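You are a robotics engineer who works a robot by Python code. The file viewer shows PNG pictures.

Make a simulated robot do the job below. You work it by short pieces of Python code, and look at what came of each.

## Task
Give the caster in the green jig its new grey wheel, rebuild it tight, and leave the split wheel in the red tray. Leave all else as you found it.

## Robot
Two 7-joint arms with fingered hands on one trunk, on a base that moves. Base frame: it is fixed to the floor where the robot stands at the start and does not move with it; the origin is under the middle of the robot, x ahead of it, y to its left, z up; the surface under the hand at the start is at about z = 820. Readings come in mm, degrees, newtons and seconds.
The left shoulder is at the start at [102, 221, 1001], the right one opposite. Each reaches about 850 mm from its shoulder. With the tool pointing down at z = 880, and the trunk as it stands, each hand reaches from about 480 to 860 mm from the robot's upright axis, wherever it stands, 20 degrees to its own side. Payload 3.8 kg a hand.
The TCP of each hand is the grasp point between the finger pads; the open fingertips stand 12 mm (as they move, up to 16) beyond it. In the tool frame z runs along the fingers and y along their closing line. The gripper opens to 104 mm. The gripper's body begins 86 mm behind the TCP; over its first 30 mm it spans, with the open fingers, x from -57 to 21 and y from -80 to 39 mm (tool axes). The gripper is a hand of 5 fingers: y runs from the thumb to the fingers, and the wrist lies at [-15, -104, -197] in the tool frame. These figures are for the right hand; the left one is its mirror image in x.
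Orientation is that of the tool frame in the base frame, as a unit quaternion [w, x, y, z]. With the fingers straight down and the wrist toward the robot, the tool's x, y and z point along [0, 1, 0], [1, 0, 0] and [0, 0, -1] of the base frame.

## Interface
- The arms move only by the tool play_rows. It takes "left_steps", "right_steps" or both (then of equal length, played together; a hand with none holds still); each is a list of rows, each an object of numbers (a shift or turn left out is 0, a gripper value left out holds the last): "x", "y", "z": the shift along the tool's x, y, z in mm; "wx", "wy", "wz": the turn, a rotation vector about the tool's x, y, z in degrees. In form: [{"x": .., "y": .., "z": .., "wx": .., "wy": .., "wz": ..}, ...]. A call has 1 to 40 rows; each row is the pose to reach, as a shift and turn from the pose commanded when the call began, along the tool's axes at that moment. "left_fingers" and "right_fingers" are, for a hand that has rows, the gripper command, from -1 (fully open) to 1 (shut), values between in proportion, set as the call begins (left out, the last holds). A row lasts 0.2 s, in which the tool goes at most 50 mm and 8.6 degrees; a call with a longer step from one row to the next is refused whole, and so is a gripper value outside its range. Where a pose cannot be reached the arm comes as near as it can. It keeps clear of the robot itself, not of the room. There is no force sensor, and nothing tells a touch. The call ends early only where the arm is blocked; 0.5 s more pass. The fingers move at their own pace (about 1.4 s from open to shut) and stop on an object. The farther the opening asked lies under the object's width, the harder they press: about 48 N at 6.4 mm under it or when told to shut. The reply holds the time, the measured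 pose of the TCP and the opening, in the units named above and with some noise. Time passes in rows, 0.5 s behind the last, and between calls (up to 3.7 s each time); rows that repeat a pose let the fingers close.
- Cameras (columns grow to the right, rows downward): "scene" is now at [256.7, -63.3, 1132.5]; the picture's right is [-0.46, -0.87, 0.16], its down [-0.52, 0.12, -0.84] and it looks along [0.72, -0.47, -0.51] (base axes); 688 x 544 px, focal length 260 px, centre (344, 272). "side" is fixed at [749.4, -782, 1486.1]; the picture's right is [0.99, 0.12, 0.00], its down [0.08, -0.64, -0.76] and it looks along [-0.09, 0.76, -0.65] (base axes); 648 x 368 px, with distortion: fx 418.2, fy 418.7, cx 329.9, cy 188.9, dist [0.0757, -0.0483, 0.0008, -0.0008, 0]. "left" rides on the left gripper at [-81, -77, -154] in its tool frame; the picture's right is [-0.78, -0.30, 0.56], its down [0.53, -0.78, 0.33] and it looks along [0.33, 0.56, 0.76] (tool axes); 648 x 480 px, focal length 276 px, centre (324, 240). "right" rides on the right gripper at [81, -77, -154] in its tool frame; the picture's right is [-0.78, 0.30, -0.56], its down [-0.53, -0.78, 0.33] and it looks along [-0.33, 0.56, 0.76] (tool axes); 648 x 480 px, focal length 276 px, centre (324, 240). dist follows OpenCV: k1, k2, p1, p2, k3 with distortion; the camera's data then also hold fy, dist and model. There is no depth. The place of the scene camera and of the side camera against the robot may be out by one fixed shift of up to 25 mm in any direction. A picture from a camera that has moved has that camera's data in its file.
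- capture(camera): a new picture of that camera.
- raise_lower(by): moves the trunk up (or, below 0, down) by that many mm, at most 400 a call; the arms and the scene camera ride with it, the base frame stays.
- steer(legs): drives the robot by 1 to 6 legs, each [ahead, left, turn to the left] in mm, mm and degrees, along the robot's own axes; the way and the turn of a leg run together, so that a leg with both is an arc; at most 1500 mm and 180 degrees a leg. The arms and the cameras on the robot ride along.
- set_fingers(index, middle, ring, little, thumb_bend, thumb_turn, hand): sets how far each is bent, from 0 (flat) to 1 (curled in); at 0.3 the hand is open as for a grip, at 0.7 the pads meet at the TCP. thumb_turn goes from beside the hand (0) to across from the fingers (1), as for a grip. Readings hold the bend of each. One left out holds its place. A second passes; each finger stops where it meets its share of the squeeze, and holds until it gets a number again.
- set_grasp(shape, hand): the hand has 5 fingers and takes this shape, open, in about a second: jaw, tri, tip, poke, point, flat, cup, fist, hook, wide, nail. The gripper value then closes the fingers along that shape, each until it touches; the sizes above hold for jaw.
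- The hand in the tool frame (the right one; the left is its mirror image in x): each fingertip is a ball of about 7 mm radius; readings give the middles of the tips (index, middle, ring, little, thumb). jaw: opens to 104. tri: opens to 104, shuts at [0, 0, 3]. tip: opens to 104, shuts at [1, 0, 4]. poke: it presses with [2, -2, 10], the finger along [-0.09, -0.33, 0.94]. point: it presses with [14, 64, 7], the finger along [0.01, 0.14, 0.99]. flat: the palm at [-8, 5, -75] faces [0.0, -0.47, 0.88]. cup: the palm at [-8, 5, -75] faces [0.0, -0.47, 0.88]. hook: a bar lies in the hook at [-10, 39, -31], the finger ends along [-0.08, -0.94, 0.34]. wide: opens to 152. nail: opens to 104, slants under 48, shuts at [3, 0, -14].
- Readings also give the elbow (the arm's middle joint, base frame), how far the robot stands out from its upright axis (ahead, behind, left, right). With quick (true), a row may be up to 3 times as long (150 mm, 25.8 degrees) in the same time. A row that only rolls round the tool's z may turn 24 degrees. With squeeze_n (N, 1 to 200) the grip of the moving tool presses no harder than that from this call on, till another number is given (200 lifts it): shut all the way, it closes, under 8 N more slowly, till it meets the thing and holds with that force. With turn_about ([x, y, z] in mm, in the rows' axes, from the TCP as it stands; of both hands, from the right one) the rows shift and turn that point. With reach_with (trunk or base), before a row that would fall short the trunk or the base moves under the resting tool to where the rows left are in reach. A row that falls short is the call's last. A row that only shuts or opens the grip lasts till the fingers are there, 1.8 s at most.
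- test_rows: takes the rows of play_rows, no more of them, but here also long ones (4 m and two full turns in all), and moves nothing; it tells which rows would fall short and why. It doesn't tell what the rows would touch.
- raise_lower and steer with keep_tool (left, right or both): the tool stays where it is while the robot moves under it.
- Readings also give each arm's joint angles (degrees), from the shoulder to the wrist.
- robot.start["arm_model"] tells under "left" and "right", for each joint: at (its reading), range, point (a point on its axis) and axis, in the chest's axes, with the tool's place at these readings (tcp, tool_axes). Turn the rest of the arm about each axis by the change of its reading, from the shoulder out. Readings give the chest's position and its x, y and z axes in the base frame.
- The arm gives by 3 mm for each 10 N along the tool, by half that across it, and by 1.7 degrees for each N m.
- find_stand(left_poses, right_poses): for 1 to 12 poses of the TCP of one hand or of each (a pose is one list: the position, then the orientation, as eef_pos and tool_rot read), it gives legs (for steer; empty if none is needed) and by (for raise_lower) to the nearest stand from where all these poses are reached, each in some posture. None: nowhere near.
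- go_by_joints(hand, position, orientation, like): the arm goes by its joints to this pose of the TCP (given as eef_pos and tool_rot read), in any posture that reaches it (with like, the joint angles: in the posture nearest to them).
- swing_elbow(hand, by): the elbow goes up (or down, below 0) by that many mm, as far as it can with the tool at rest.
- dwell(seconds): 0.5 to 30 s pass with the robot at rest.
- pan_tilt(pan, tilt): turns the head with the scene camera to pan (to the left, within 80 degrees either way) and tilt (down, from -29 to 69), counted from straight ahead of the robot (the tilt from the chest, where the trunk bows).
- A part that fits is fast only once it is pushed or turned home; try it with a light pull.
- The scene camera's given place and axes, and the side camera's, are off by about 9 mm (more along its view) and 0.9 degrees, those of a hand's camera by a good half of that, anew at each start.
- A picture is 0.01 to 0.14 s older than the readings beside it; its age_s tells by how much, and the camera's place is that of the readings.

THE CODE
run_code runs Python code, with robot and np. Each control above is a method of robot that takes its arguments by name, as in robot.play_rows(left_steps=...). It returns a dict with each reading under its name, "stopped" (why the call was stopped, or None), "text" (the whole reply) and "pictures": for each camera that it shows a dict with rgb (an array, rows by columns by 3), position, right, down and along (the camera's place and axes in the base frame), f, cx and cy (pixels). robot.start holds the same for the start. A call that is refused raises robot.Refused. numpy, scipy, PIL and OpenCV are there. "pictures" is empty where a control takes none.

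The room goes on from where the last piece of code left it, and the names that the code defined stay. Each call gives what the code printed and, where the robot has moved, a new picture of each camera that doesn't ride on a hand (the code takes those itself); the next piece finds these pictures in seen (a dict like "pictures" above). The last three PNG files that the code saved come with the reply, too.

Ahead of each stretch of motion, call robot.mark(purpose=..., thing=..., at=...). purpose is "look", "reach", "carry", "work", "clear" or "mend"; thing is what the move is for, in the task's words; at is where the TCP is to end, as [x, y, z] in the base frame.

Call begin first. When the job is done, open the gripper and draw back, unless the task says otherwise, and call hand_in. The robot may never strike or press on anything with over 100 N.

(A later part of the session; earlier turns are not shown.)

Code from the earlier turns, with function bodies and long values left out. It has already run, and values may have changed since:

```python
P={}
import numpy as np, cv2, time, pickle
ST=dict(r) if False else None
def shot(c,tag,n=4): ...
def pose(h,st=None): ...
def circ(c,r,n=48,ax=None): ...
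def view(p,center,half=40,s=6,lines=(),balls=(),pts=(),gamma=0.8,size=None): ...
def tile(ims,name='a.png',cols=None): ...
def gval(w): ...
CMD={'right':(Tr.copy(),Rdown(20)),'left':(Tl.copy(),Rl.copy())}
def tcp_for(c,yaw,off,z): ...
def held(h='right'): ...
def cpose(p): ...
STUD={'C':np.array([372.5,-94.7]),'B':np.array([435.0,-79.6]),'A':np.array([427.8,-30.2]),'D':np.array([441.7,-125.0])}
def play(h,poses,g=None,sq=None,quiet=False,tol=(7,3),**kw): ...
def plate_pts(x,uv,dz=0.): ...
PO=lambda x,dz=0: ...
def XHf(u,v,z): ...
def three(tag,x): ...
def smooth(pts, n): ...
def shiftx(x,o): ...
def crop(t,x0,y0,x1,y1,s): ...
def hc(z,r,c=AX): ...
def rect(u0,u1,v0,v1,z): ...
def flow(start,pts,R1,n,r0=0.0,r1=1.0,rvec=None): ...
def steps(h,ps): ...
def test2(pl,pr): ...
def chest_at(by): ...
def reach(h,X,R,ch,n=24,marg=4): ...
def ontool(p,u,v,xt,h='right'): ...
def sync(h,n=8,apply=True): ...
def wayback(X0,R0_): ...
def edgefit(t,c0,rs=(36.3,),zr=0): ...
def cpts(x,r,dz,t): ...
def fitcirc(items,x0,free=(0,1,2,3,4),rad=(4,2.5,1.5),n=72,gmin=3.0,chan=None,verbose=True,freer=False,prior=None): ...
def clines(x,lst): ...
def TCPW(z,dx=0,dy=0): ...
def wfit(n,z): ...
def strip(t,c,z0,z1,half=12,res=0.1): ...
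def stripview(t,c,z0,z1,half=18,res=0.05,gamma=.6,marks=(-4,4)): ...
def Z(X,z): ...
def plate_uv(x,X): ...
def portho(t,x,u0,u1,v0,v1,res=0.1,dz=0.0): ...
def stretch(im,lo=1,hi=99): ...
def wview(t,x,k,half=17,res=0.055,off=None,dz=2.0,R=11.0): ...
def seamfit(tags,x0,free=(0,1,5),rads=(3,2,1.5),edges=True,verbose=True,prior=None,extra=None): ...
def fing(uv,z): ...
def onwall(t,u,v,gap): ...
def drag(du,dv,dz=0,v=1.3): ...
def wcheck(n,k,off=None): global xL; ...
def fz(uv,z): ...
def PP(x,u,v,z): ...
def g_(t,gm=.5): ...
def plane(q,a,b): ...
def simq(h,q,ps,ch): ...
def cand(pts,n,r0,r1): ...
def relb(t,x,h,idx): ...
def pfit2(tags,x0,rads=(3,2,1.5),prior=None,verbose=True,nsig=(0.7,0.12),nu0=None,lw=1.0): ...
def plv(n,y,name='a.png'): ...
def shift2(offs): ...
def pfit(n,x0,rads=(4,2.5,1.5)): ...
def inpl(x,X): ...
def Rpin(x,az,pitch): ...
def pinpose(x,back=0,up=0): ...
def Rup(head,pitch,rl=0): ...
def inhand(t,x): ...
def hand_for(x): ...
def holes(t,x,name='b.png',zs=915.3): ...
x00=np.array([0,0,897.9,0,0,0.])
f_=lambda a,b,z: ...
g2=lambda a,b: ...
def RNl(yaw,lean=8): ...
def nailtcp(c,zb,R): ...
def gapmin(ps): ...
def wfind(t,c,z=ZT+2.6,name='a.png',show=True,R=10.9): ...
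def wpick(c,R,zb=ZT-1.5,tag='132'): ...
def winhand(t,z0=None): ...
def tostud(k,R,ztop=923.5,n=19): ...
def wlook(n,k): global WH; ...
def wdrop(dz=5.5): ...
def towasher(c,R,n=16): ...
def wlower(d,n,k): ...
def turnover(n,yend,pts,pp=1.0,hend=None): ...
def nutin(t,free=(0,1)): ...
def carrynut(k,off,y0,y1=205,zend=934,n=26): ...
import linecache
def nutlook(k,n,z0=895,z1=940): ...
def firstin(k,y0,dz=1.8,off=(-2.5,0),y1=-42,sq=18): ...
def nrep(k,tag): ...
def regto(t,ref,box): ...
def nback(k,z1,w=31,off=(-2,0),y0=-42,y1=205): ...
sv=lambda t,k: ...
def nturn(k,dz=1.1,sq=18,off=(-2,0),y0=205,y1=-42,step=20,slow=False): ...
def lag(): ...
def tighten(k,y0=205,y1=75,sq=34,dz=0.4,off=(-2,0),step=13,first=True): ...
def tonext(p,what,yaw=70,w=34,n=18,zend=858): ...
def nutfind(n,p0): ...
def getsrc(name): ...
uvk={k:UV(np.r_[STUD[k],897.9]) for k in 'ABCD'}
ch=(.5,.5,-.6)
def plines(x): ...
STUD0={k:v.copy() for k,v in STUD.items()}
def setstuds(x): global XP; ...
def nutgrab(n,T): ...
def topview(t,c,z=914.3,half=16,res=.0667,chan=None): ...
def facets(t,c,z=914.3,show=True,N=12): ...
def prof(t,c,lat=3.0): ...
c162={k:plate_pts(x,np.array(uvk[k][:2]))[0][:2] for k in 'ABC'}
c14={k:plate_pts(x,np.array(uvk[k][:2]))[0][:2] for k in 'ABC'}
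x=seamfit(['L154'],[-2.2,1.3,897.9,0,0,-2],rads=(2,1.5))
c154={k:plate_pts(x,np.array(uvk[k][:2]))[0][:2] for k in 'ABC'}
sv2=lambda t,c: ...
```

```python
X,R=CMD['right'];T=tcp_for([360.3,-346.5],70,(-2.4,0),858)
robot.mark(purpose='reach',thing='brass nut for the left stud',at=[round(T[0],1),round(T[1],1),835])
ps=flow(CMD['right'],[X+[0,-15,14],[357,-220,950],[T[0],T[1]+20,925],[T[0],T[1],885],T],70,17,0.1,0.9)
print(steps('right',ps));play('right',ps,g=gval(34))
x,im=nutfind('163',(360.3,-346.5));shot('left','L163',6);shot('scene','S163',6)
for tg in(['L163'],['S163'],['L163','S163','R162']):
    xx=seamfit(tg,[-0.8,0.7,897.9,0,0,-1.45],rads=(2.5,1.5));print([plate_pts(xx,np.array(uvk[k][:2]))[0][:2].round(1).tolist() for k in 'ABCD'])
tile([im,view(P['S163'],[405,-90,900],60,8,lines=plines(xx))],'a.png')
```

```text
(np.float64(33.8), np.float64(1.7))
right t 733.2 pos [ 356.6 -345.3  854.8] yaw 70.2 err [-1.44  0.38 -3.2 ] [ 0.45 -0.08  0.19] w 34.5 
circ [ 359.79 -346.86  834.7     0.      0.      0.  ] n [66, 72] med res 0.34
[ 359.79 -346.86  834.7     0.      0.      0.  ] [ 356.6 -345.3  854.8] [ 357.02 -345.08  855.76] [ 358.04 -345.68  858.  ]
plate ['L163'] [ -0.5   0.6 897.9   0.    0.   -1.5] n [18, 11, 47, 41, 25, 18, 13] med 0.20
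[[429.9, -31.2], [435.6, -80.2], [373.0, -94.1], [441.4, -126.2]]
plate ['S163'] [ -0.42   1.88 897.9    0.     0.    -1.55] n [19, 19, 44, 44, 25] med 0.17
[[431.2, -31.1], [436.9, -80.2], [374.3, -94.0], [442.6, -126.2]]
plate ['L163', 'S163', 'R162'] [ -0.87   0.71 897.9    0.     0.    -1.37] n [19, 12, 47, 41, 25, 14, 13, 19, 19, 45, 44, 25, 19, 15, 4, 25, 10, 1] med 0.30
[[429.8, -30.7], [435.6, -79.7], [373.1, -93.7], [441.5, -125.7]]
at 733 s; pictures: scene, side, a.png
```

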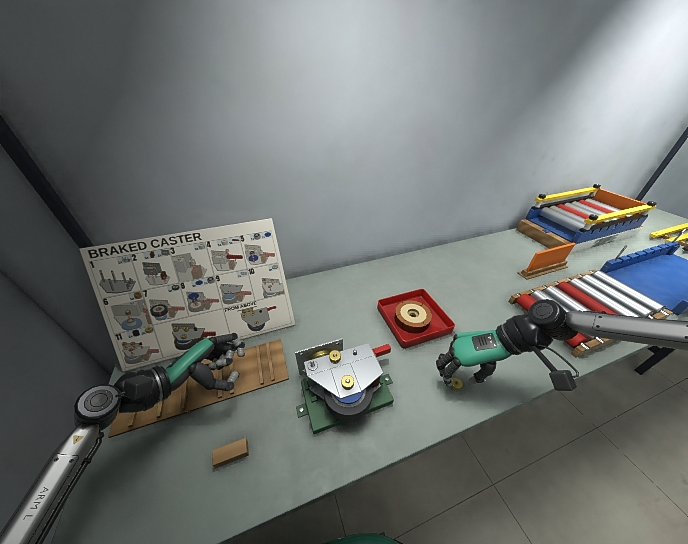

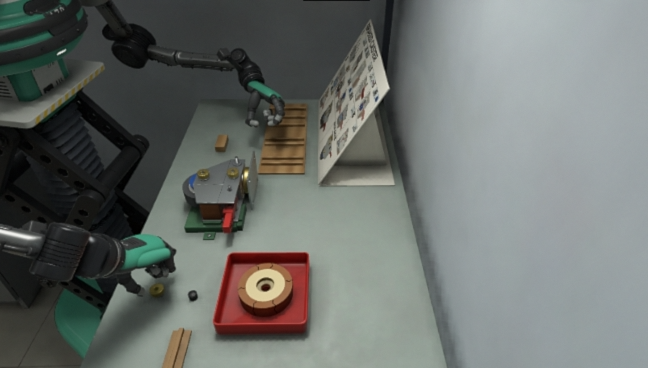

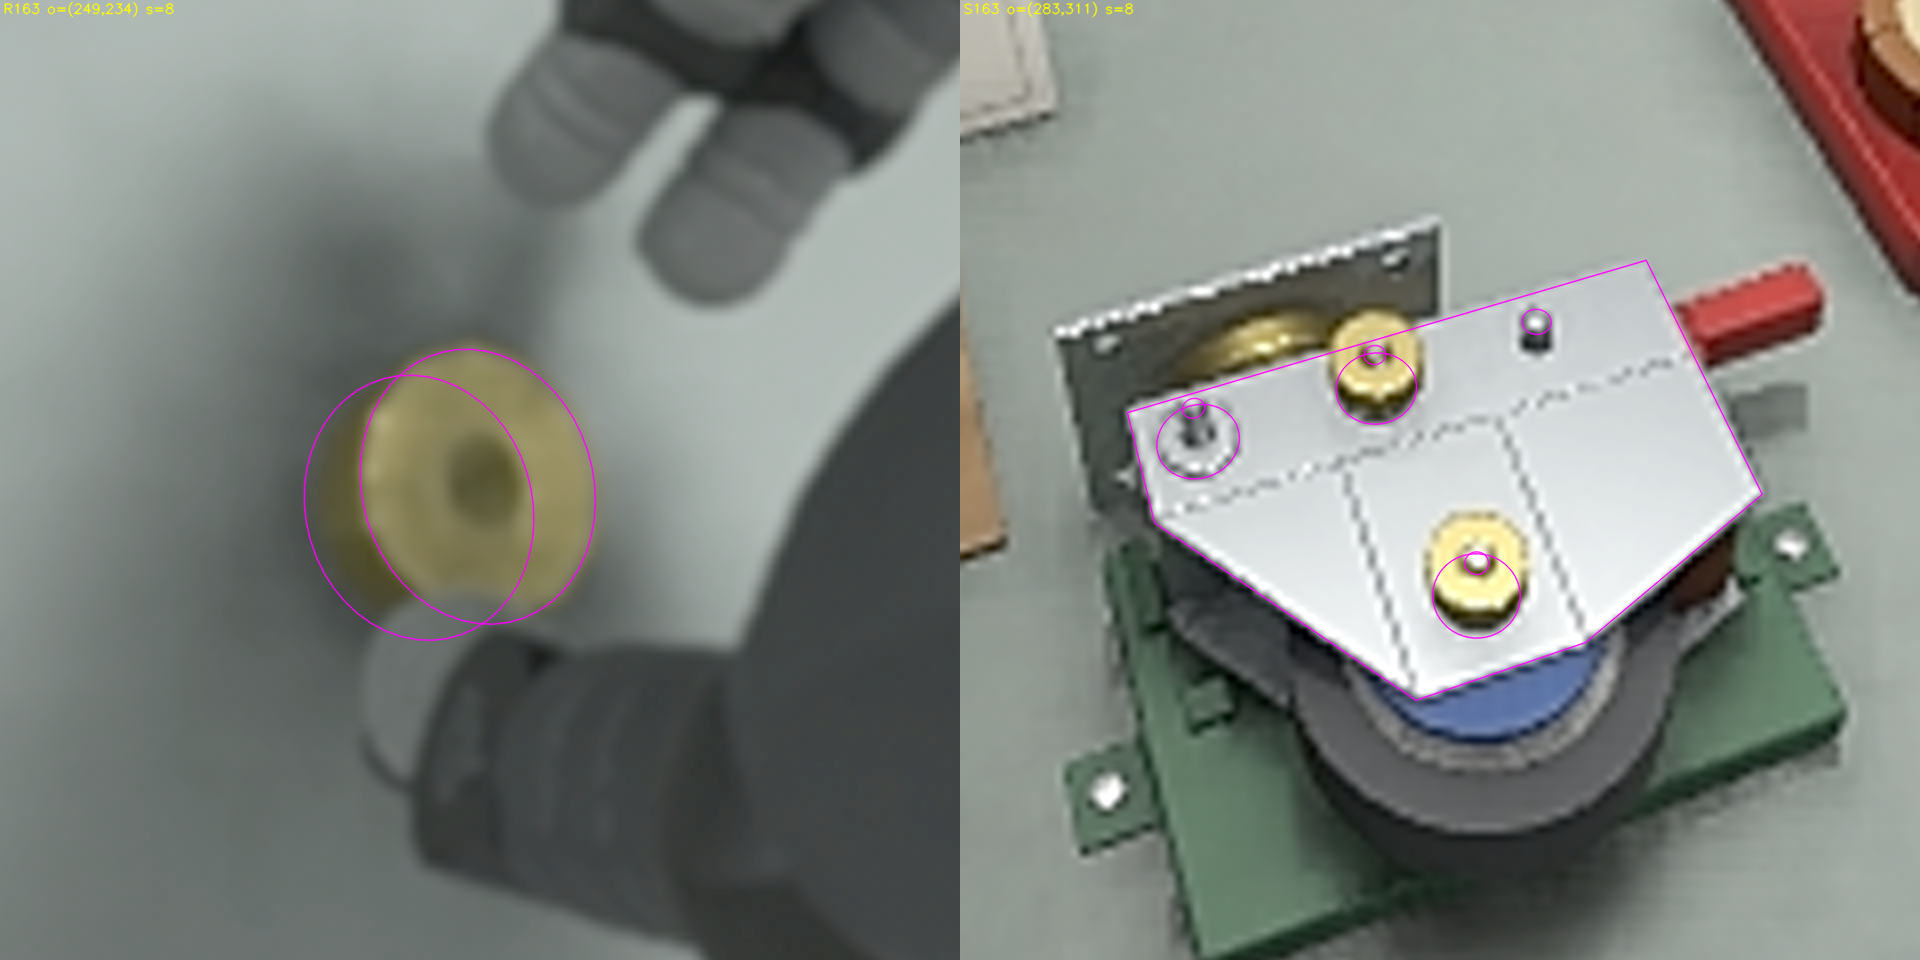

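```python
setstuds([-0.7,0.8,897.9,0,0,-1.45])
T=(358.2,-346.8)
play('right',flow(CMD['right'],[[T[0],T[1],848],[T[0],T[1],836.4]],None,7))
play('right',[CMD['right']]*3,g=1,sq=14);held()
p=shot('right','R164',5);x=nutin('R164')
tile([view(p,x[:3],60,8,gamma=.6,lines=[circ([x[0],x[1],x[2]+z],12.4) for z in(-10.7,0)])],'a.png')
```

```text
{'C': array([373.2, -93.9]), 'B': array([435.8, -80. ]), 'A': array([430. , -30.9]), 'D': array([ 441.6, -125.9])}
right t 734.8 pos [ 357.7 -343.9  834.6] yaw 70.2 err [-0.5  2.9 -1.8] [ 0.45 -0.08  0.19] w 34.5 
right t 736.3 pos [ 357.5 -343.9  834.8] yaw 70.2 err [-0.7  2.9 -1.6] [ 0.45 -0.08  0.19] w 15.9 
circle [ 367.03 -348.79] r 20.28 in tool [-10.62  -1.39] z [830.24 831.34 832.35]
circ [ 360.9  -345.81  834.49    0.      0.      0.  ] n [30, 1] med res 0.34
nut in tool [-3.98  0.12  1.05]
at 736 s; pictures: scene, side, a.png
```

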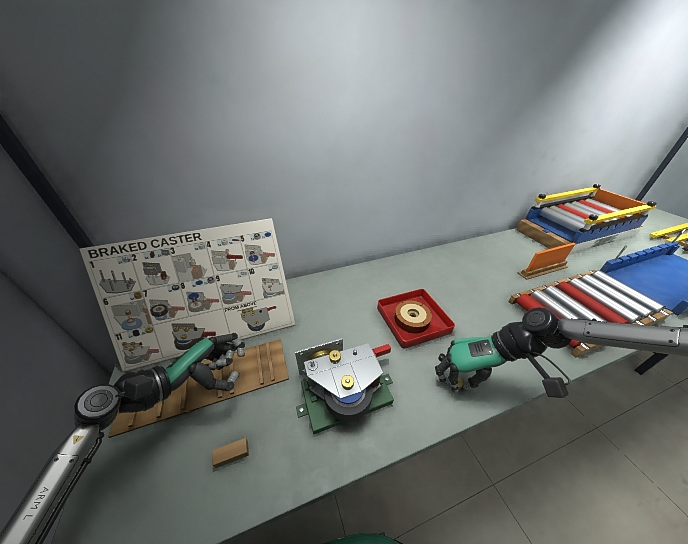

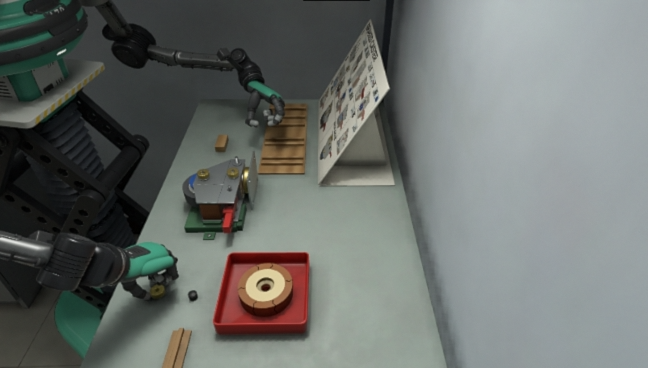

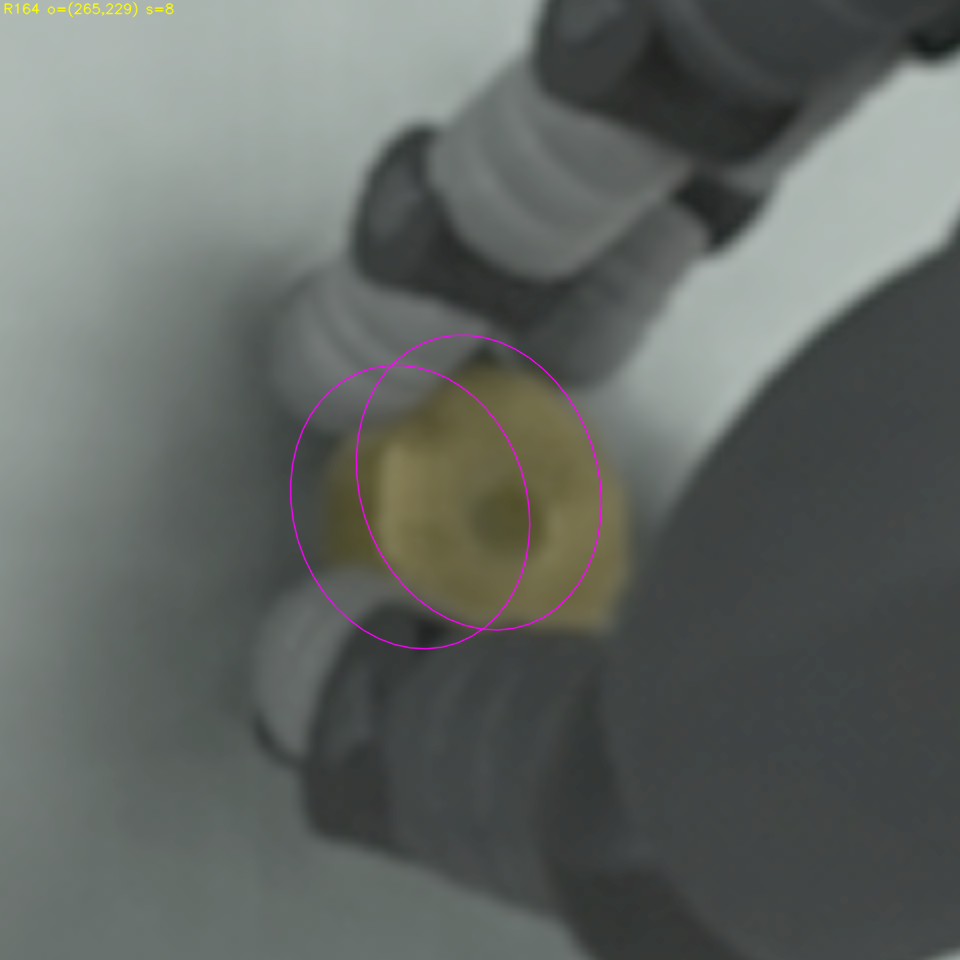

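```python
print(ST['right_fingertips'],ST['right_bend'])
x=fitcirc([('R164',12.2,0,1,None),('R164',3.6,0,-1)],[364,-348.5,834.7,0,0],free=(0,1),chan=ch,rad=(6,4,2.5,1.5))
cp=cpose(P['R164']);nt=cp[1].T@(x[:3]-cp[0]);print(nt,cp[0])
for t in['R149','R155','R164']:print(np.array(P[t]['st']['right_fingertips'])[[0,1,4]].tolist())
print(np.linalg.norm(np.array(ST['right_fingertips'])[[0,1,4],:2]-nt[:2],axis=1))
tile([view(P['R164'],x[:3],60,8,gamma=.6,lines=[circ([x[0],x[1],x[2]+z],12.4) for z in(-10.7,0)])],'a.png')
```

```text
[[9.0, 3.7, 4.6], [-8.8, 18.8, 3.6], [-24.5, -7.2, -55.1], [-36.6, -8.4, -62.3], [-0.4, -18.9, 2.3]] [0.7, 0.61, 0.95, 0.96, 0.61, 1.0]
circ [ 363.49 -348.91  834.7     0.      0.      0.  ] n [53, 52] med res 0.38
[-7.46 -1.93  0.82] [ 357.12 -344.58  835.56]
[[8.5, 13.3, 4.2], [-8.7, 17.2, 3.5], [0.5, -15.8, 2.8]]
[[8.3, 11.5, 4.1], [-8.4, 15.6, 3.1], [-0.2, -19.0, 2.3]]
[[9.0, 3.7, 4.6], [-8.8, 18.8, 3.6], [-0.4, -18.9, 2.3]]
[17.39 20.77 18.38]
at 736 s; pictures: a.png
```

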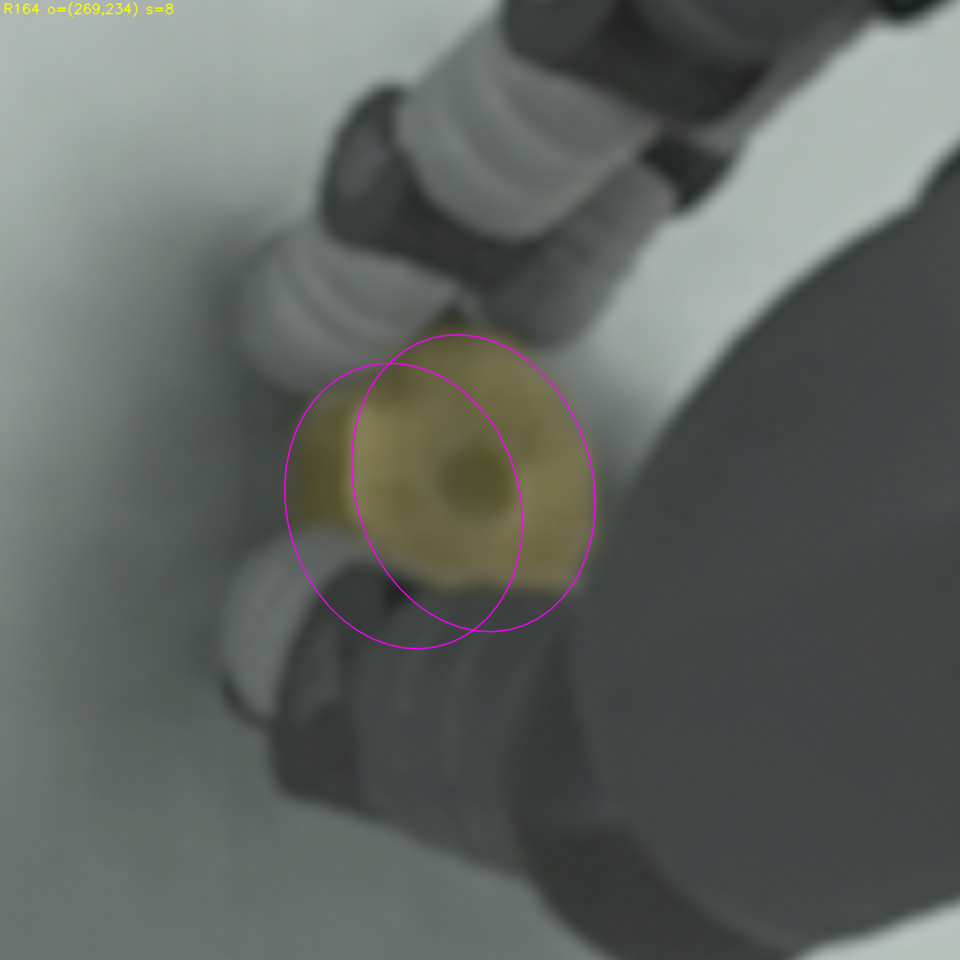

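```python
robot.mark(purpose='mend',thing='brass nut for the left stud: grip it anew, centred',at=[362,-349,835])
X,R=CMD['right'];d=np.array([4.4,-3.9,0])
play('right',[(X,R),(X+d*.3,R),(X+d*.7,R),(X+d,R),(X+d,R)],g=gval(34))
p=shot('right','R165',5)
x=fitcirc([('R165',12.2,0,1,None),('R165',3.6,0,-1)],[363.5,-348.9,834.7,0,0],free=(0,1),chan=ch,rad=(6,4,2.5,1.5))
cp=cpose(p);nt=cp[1].T@(x[:3]-cp[0]);print(nt,cp[0],ST['right_fingertips'])
if abs(nt[0]+1.5)<1.6 and abs(nt[1]-0.5)<2:
    play('right',[CMD['right']]*3,g=1,sq=14);held()
    p=shot('right','R166',5);x=nutin('R166');print(ST['right_fingertips'])
tile([view(p,x[:3],60,8,gamma=.6,lines=[circ([x[0],x[1],x[2]+z],12.4) for z in(-10.7,0)])],'a.png')
```

```text
right t 738.1 pos [ 361.4 -349.2  834.4] yaw 70.2 err [-1.2  1.5 -2. ] [ 0.45 -0.08  0.19] w 34.6 
circ [ 368.74 -350.55  834.7     0.      0.      0.  ] n [61, 72] med res 0.42
[-6.33  1.51 -1.77] [ 362.27 -349.81  832.95] [[8.9, 24.2, 4.3], [-8.9, 25.1, 3.1], [-24.5, -7.2, -55.1], [-36.6, -8.4, -62.3], [-0.3, -25.1, 2.8]]
at 738 s; pictures: scene, side, a.png
```

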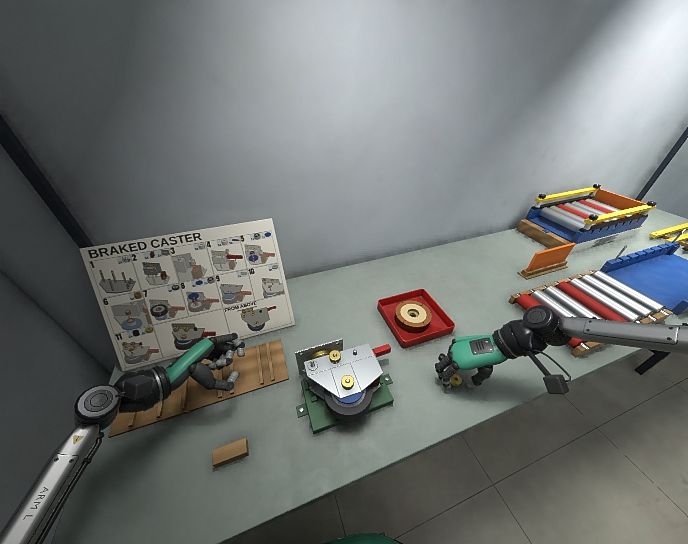

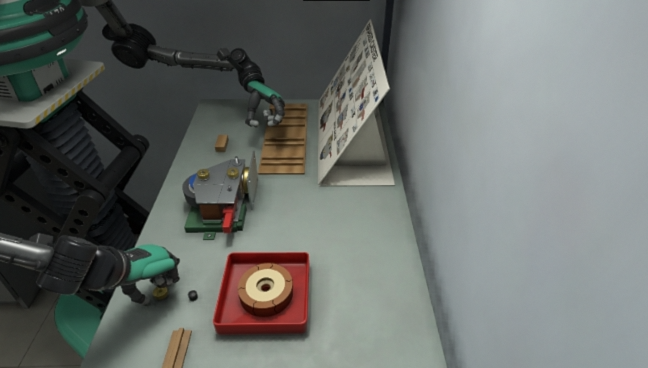

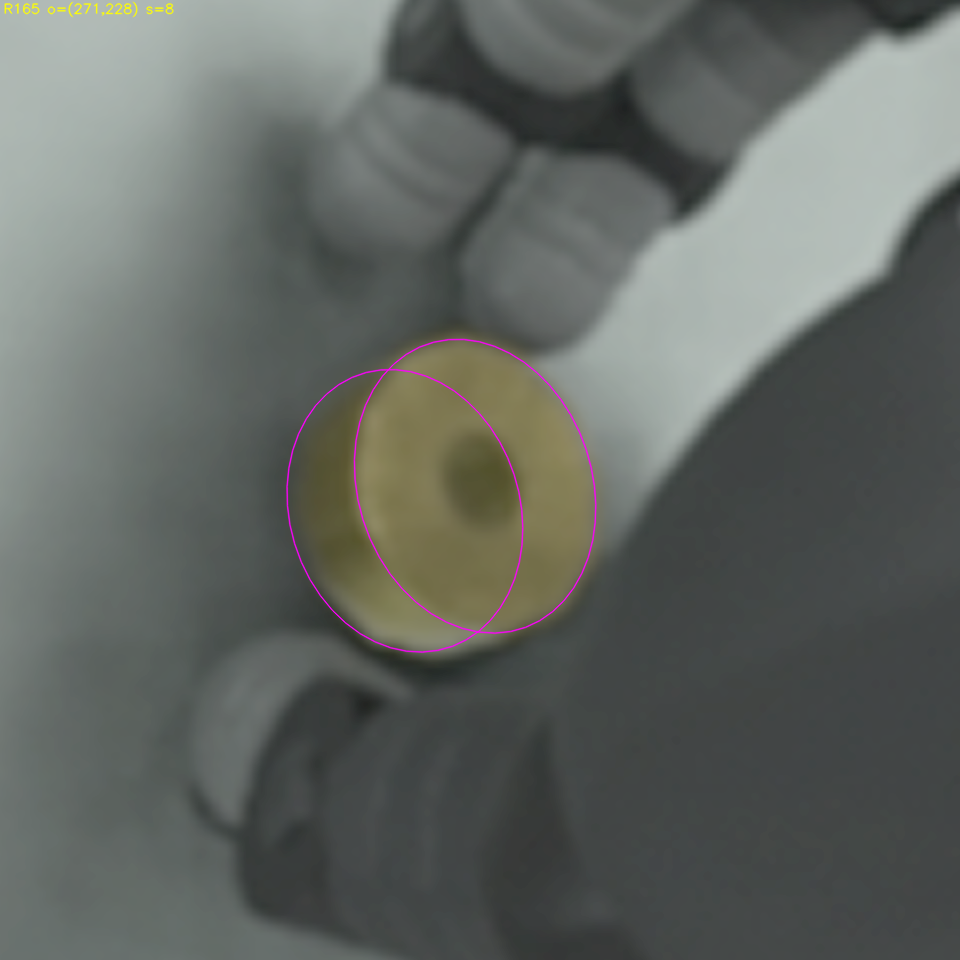

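```python
X,R=CMD['right'];d=np.array([5.6,-0.6,0.3])
play('right',[(X+d*.25,R),(X+d*.7,R),(X+d,R)])
p=shot('right','R165b',5)
x=fitcirc([('R165b',12.2,0,1,None),('R165b',3.6,0,-1)],[368.7,-350.5,834.7,0,0],free=(0,1),chan=ch,rad=(6,4,2.5,1.5))
cp=cpose(p);nt=cp[1].T@(x[:3]-cp[0]);print(nt,cp[0],ST['right_fingertips'])
if abs(nt[0]+1.0)<2.0 and abs(nt[1]-0.5)<2.2:
    play('right',[CMD['right']]*3,g=1,sq=14);held()
    p=shot('right','R166',5);x=nutin('R166');print(ST['right_fingertips'])
tile([view(p,x[:3],60,8,gamma=.6,lines=[circ([x[0],x[1],x[2]+z],12.4) for z in(-10.7,0)])],'a.png')
```

```text
right t 739.0 pos [ 366.4 -350.3  834.4] yaw 70.2 err [-1.8  1.  -2.3] [ 0.45 -0.08  0.19] w 34.6 
circ [ 368.82 -349.61  834.7     0.      0.      0.  ] n [63, 62] med res 0.57
[-1.46  1.9  -0.74] [ 366.81 -350.9   833.94] [[8.9, 24.2, 4.3], [-8.9, 25.1, 3.1], [-24.5, -7.2, -55.1], [-36.6, -8.4, -62.3], [-0.3, -25.1, 2.8]]
right t 740.7 pos [ 366.2 -350.3  834.4] yaw 70.2 err [-2.   1.  -2.3] [ 0.45 -0.08  0.19] w 16.8 
circle [ 369.74 -350.89] r 16.71 in tool [-3.54  0.63] z [829.91 830.62 832.18]
circ [ 369.83 -351.37  834.09    0.      0.      0.  ] n [53, 64] med res 0.43
nut in tool [-3.25  0.68 -0.13]
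[[8.4, 12.3, 4.6], [-9.3, 16.3, 3.9], [-25.4, -6.4, -60.7], [-36.5, -7.6, -65.9], [0.8, -15.5, 2.1]]
at 741 s; pictures: scene, side, a.png
```

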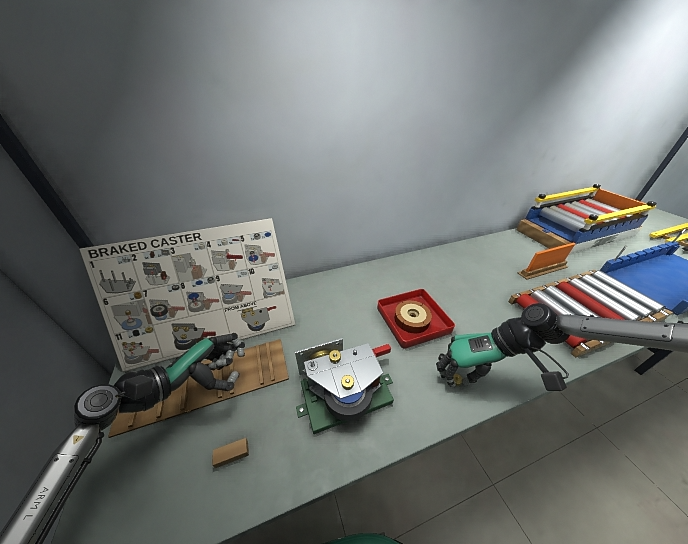

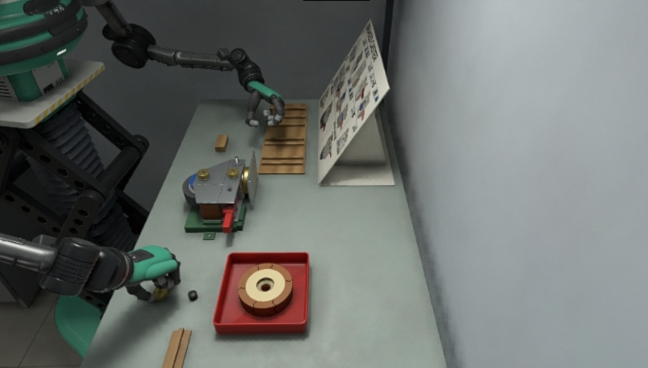

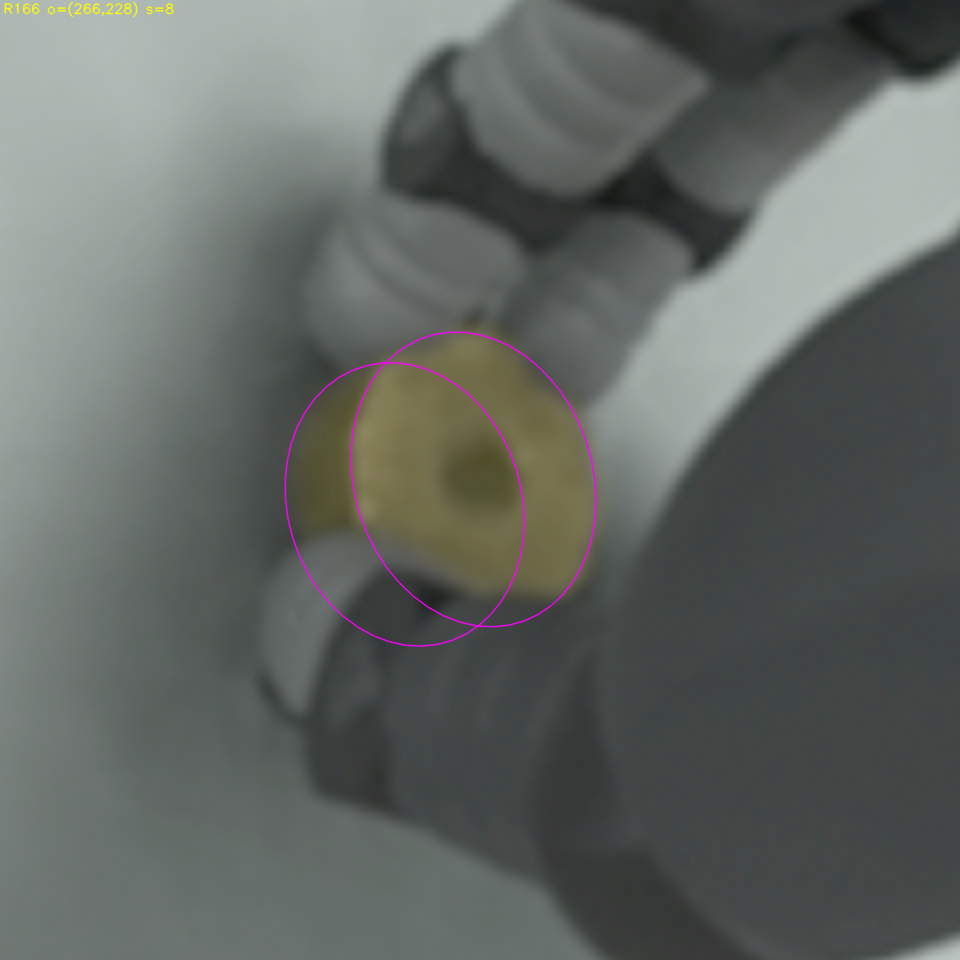

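```python
carrynut('A',(-3.6,0.3),70,zend=934.5,n=28)
nutlook('A','167')
tile([view(P['R167'],[*STUD['A'],925],50,8,gamma=.6),view(P['L167'],[*STUD['A'],918],33.4,12,gamma=.6)],'a.png')
```

```text
(np.float64(27.0), np.float64(7.6))
right t 746.8 pos [430.  -33.3 934.2] yaw -155.1 err [-1.79  0.74 -0.3 ] [ 0.29 -0.18 -0.09] w 16.2 
circle [427.37 -29.54] r 16.74 in tool [-4.51  0.82] z [930.32 930.94 931.68]
circ [427.77 -30.32 933.91   0.     0.     0.  ] n [26, 29] med res 0.34
nut in tool [-2.95  0.59  0.66]
nutspan [944.9 920.2]
at 747 s; pictures: scene, side, b.png, a.png
```

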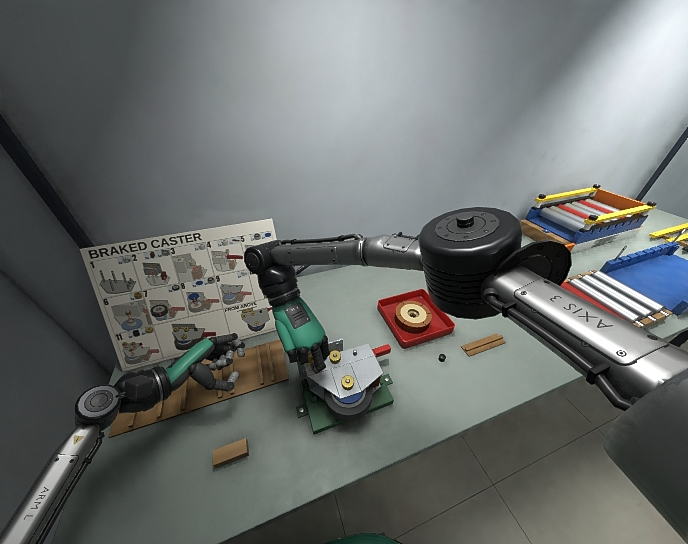

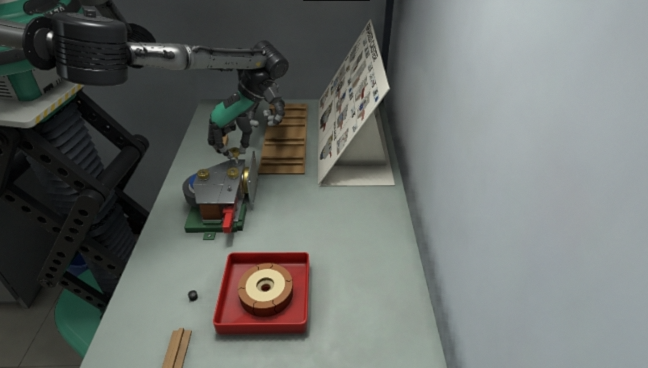

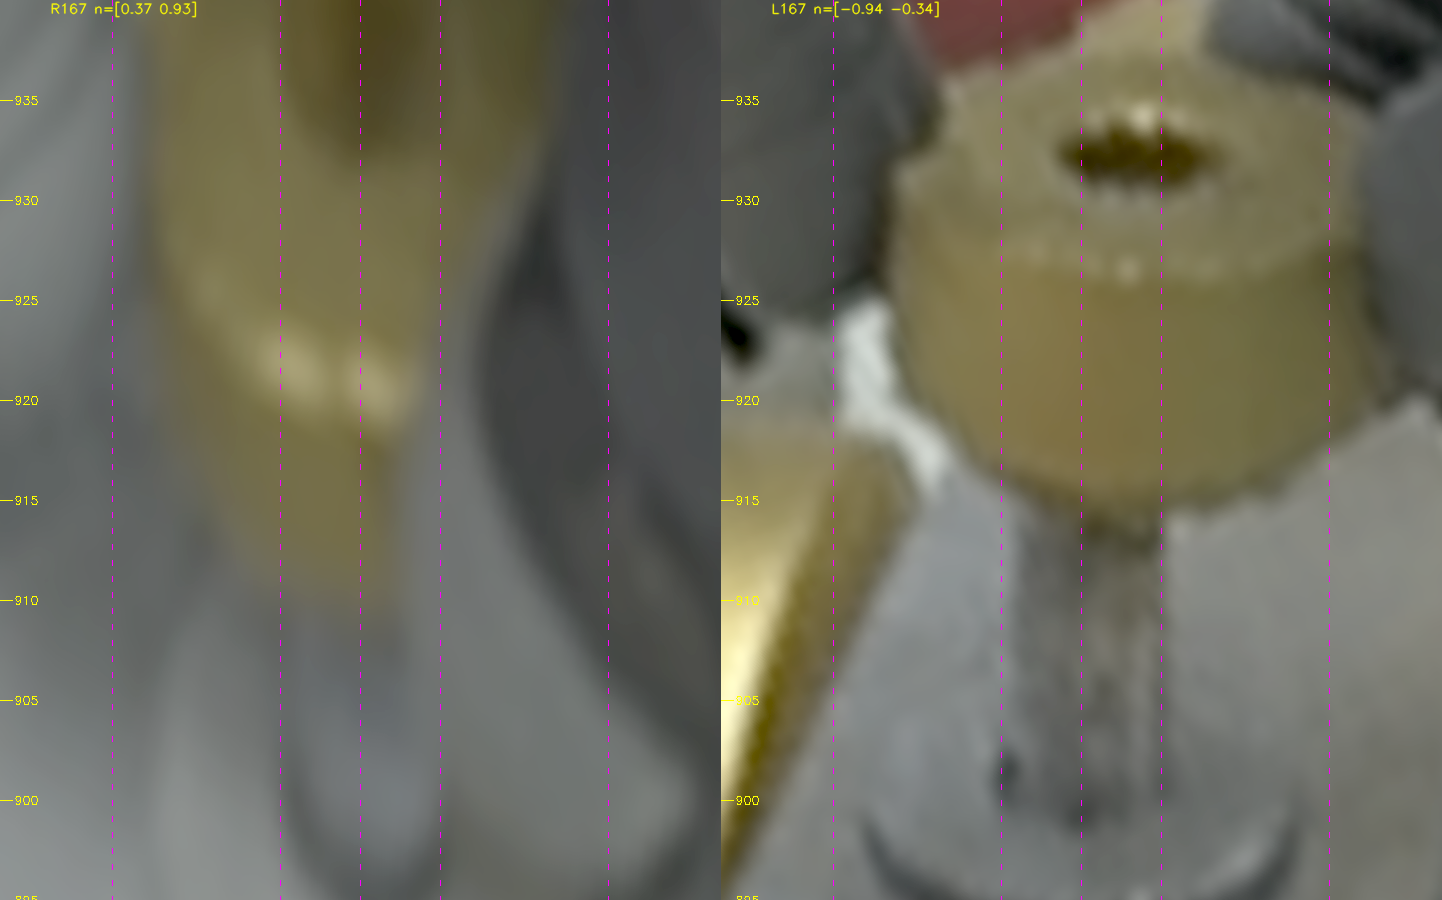

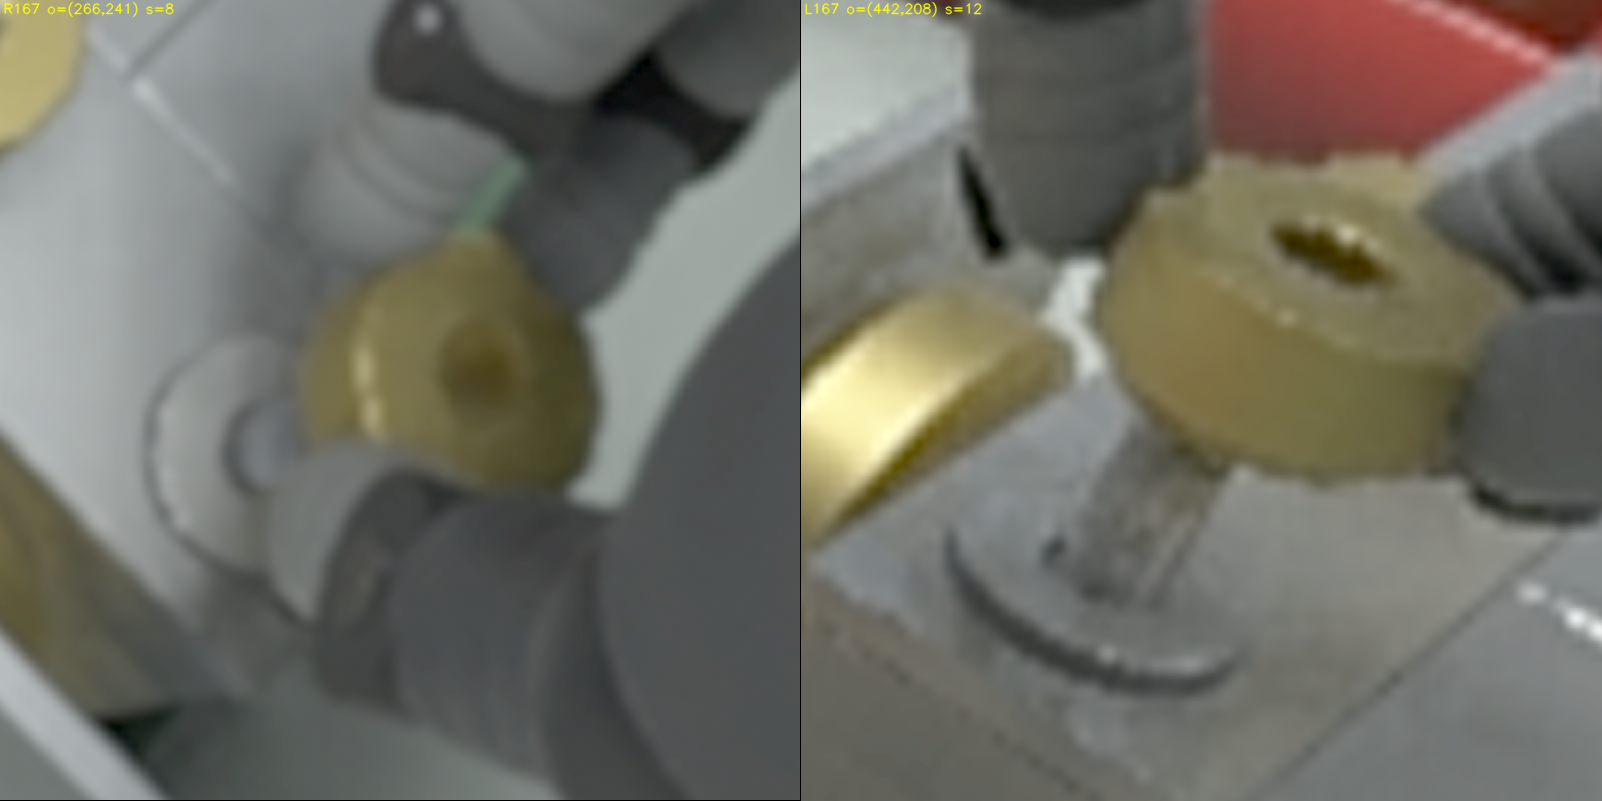

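```python
X,R=CMD['right'];d=np.array([2.9,-1.6,0])
play('right',[(X+d*f+[0,0,-z],R) for f,z in((.3,.3),(.75,.8),(1,1.4),(1,1.8))])
nutlook('A','168')
```

```text
right t 747.9 pos [432.5 -35.4 932.5] yaw -155.1 err [-2.19  0.24 -0.2 ] [ 0.29 -0.18 -0.09] w 16.4 
circle [429.87 -31.64] r 16.74 in tool [-4.51  0.82] z [928.62 929.24 929.98]
circ [431.88 -32.23 932.21   0.     0.     0.  ] n [26, 28] med res 0.37
nut in tool [-2.63  0.55 -1.61]
nutspan [944.9 919.7]
at 748 s; pictures: scene, side, b.png
```

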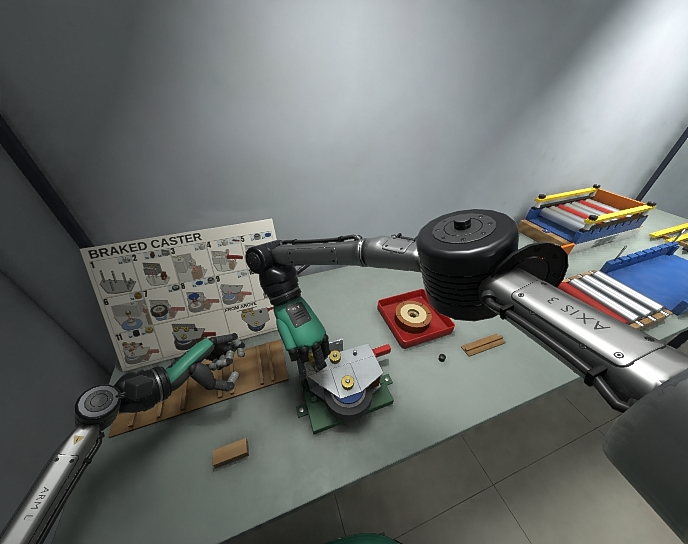

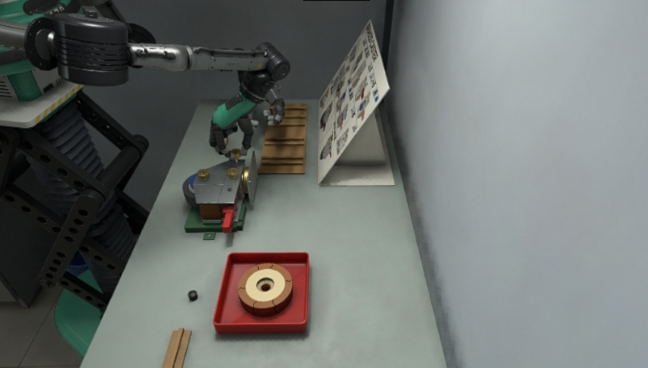

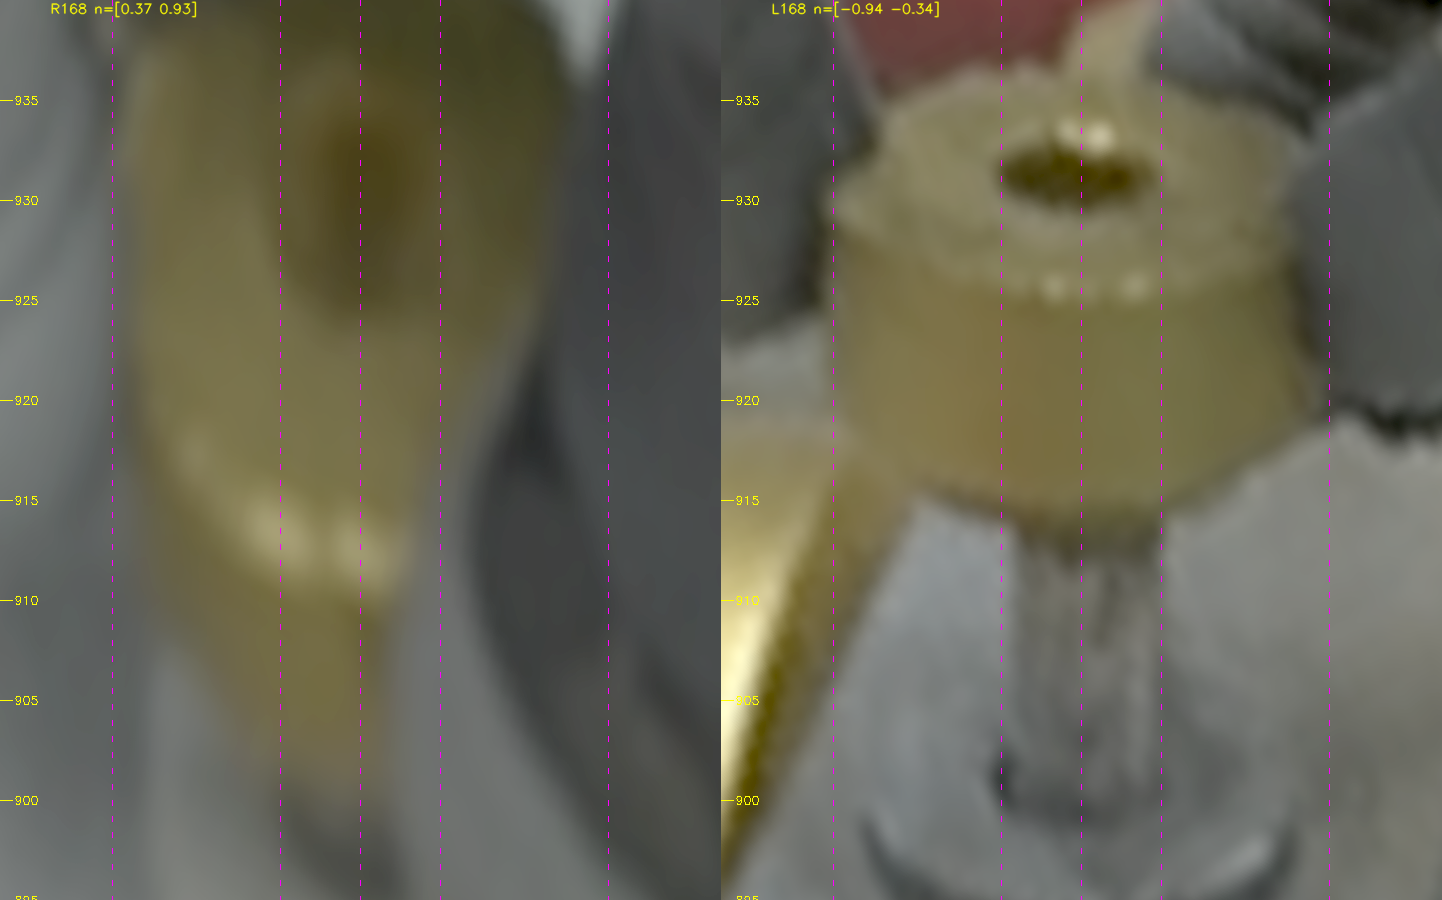

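```python
X,R=CMD['right'];d=np.array([-1.4,0.5,0])
play('right',[(X+d*f+[0,0,-z],R) for f,z in((.7,.3),(1,1),(1,2),(1,3.3),(1,4.7),(1,6),(1,7))])
nutlook('A','169')
```

```text
right t 749.6 pos [434.3 -34.9 926. ] yaw -155.1 err [1.01 0.24 0.3 ] [ 0.29 -0.18 -0.09] w 16.4 
circle [431.67 -31.14] r 16.74 in tool [-4.51  0.82] z [922.12 922.74 923.48]
circ [432.32 -31.43 925.71   0.     0.     0.  ] n [29, 38] med res 0.27
nut in tool [-3.24 -0.93 -0.71]
nutspan [944.9 913.7]
at 750 s; pictures: scene, side, b.png
```

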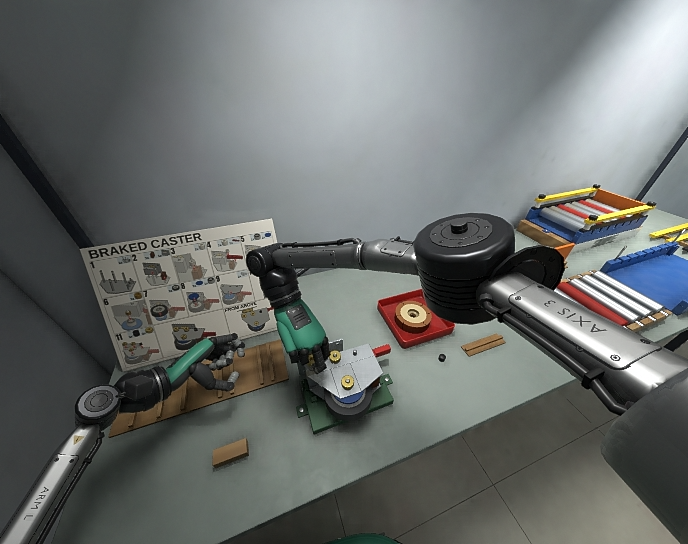

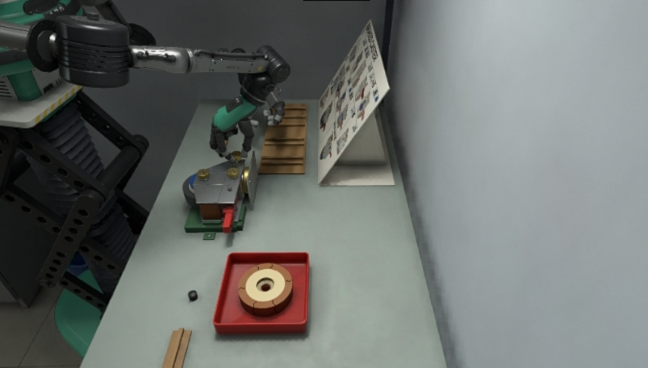

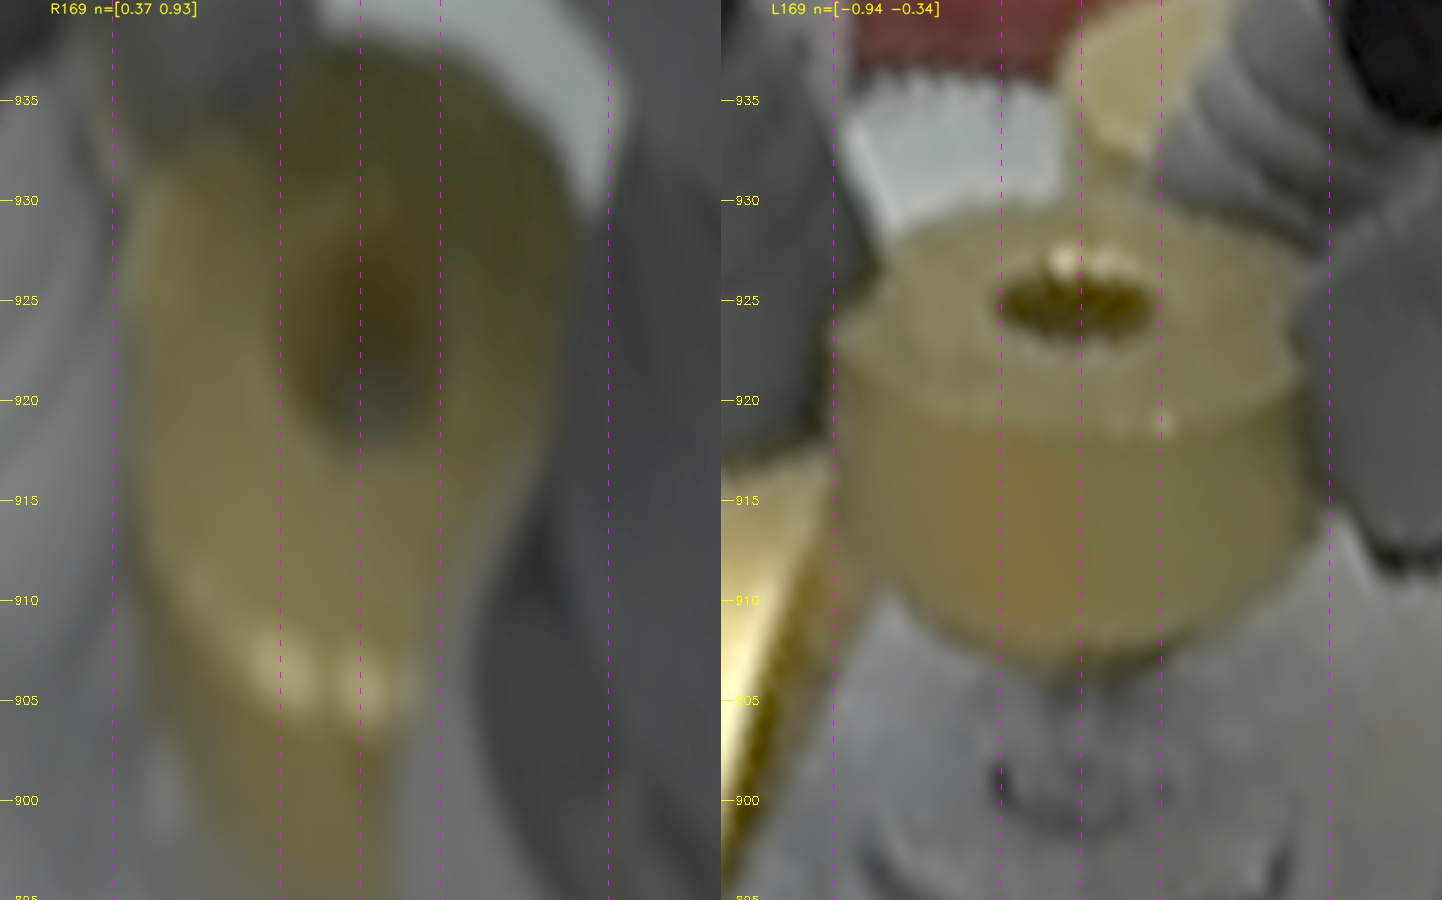

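```python
X,R=CMD['right'];d=np.array([-0.5,0.1,0])
play('right',[(X+d+[0,0,-z],R) for z in(1,2.4,4,5.2,6)])
shot('left','L170',6);held()
firstin('A',205,dz=1.8);nrep('A','tA0')
nback('A',916.3,w=31);shot('left','oA0',5)
BOXA=[(440,275,560,340)]
print(regto('oA0','L170',BOXA))
origA=stripview('L14',c14['A'],893-2,928-2,marks=(-12.4,0,12.4),half=16,res=.0667)
svA=lambda t:stripview(t,STUD['A'],891,926,marks=(-12.4,0,12.4),half=16,res=.0667)
tile([svA(t) for t in['L170','oA0r']]+[origA],'a.png')
```

```text
right t 751.1 pos [432.5 -34.9 920.2] yaw -155.1 err [-0.29  0.14  0.5 ] [ 0.29 -0.18 -0.09] w 17.2 
circle [429.85 -31.05] r 16.74 in tool [-4.59  0.8 ] z [917.02 916.94 917.68]
(np.float64(1.0), np.float64(16.2))
tA0 t 755.2 cmdz 917.9 err [0.04 3.11 0.59] circ [428.97 -28.22] r 16.2 tool [-3.33 -0.05] tipz [915.1 915.1 916. ] thumbx 0.4 q [  72.   19.  -97.  101.   39. -104.  126.]
(array([-0.88, -0.32], dtype=float32), 0.988)
at 760 s; pictures: scene, side, a.png
```

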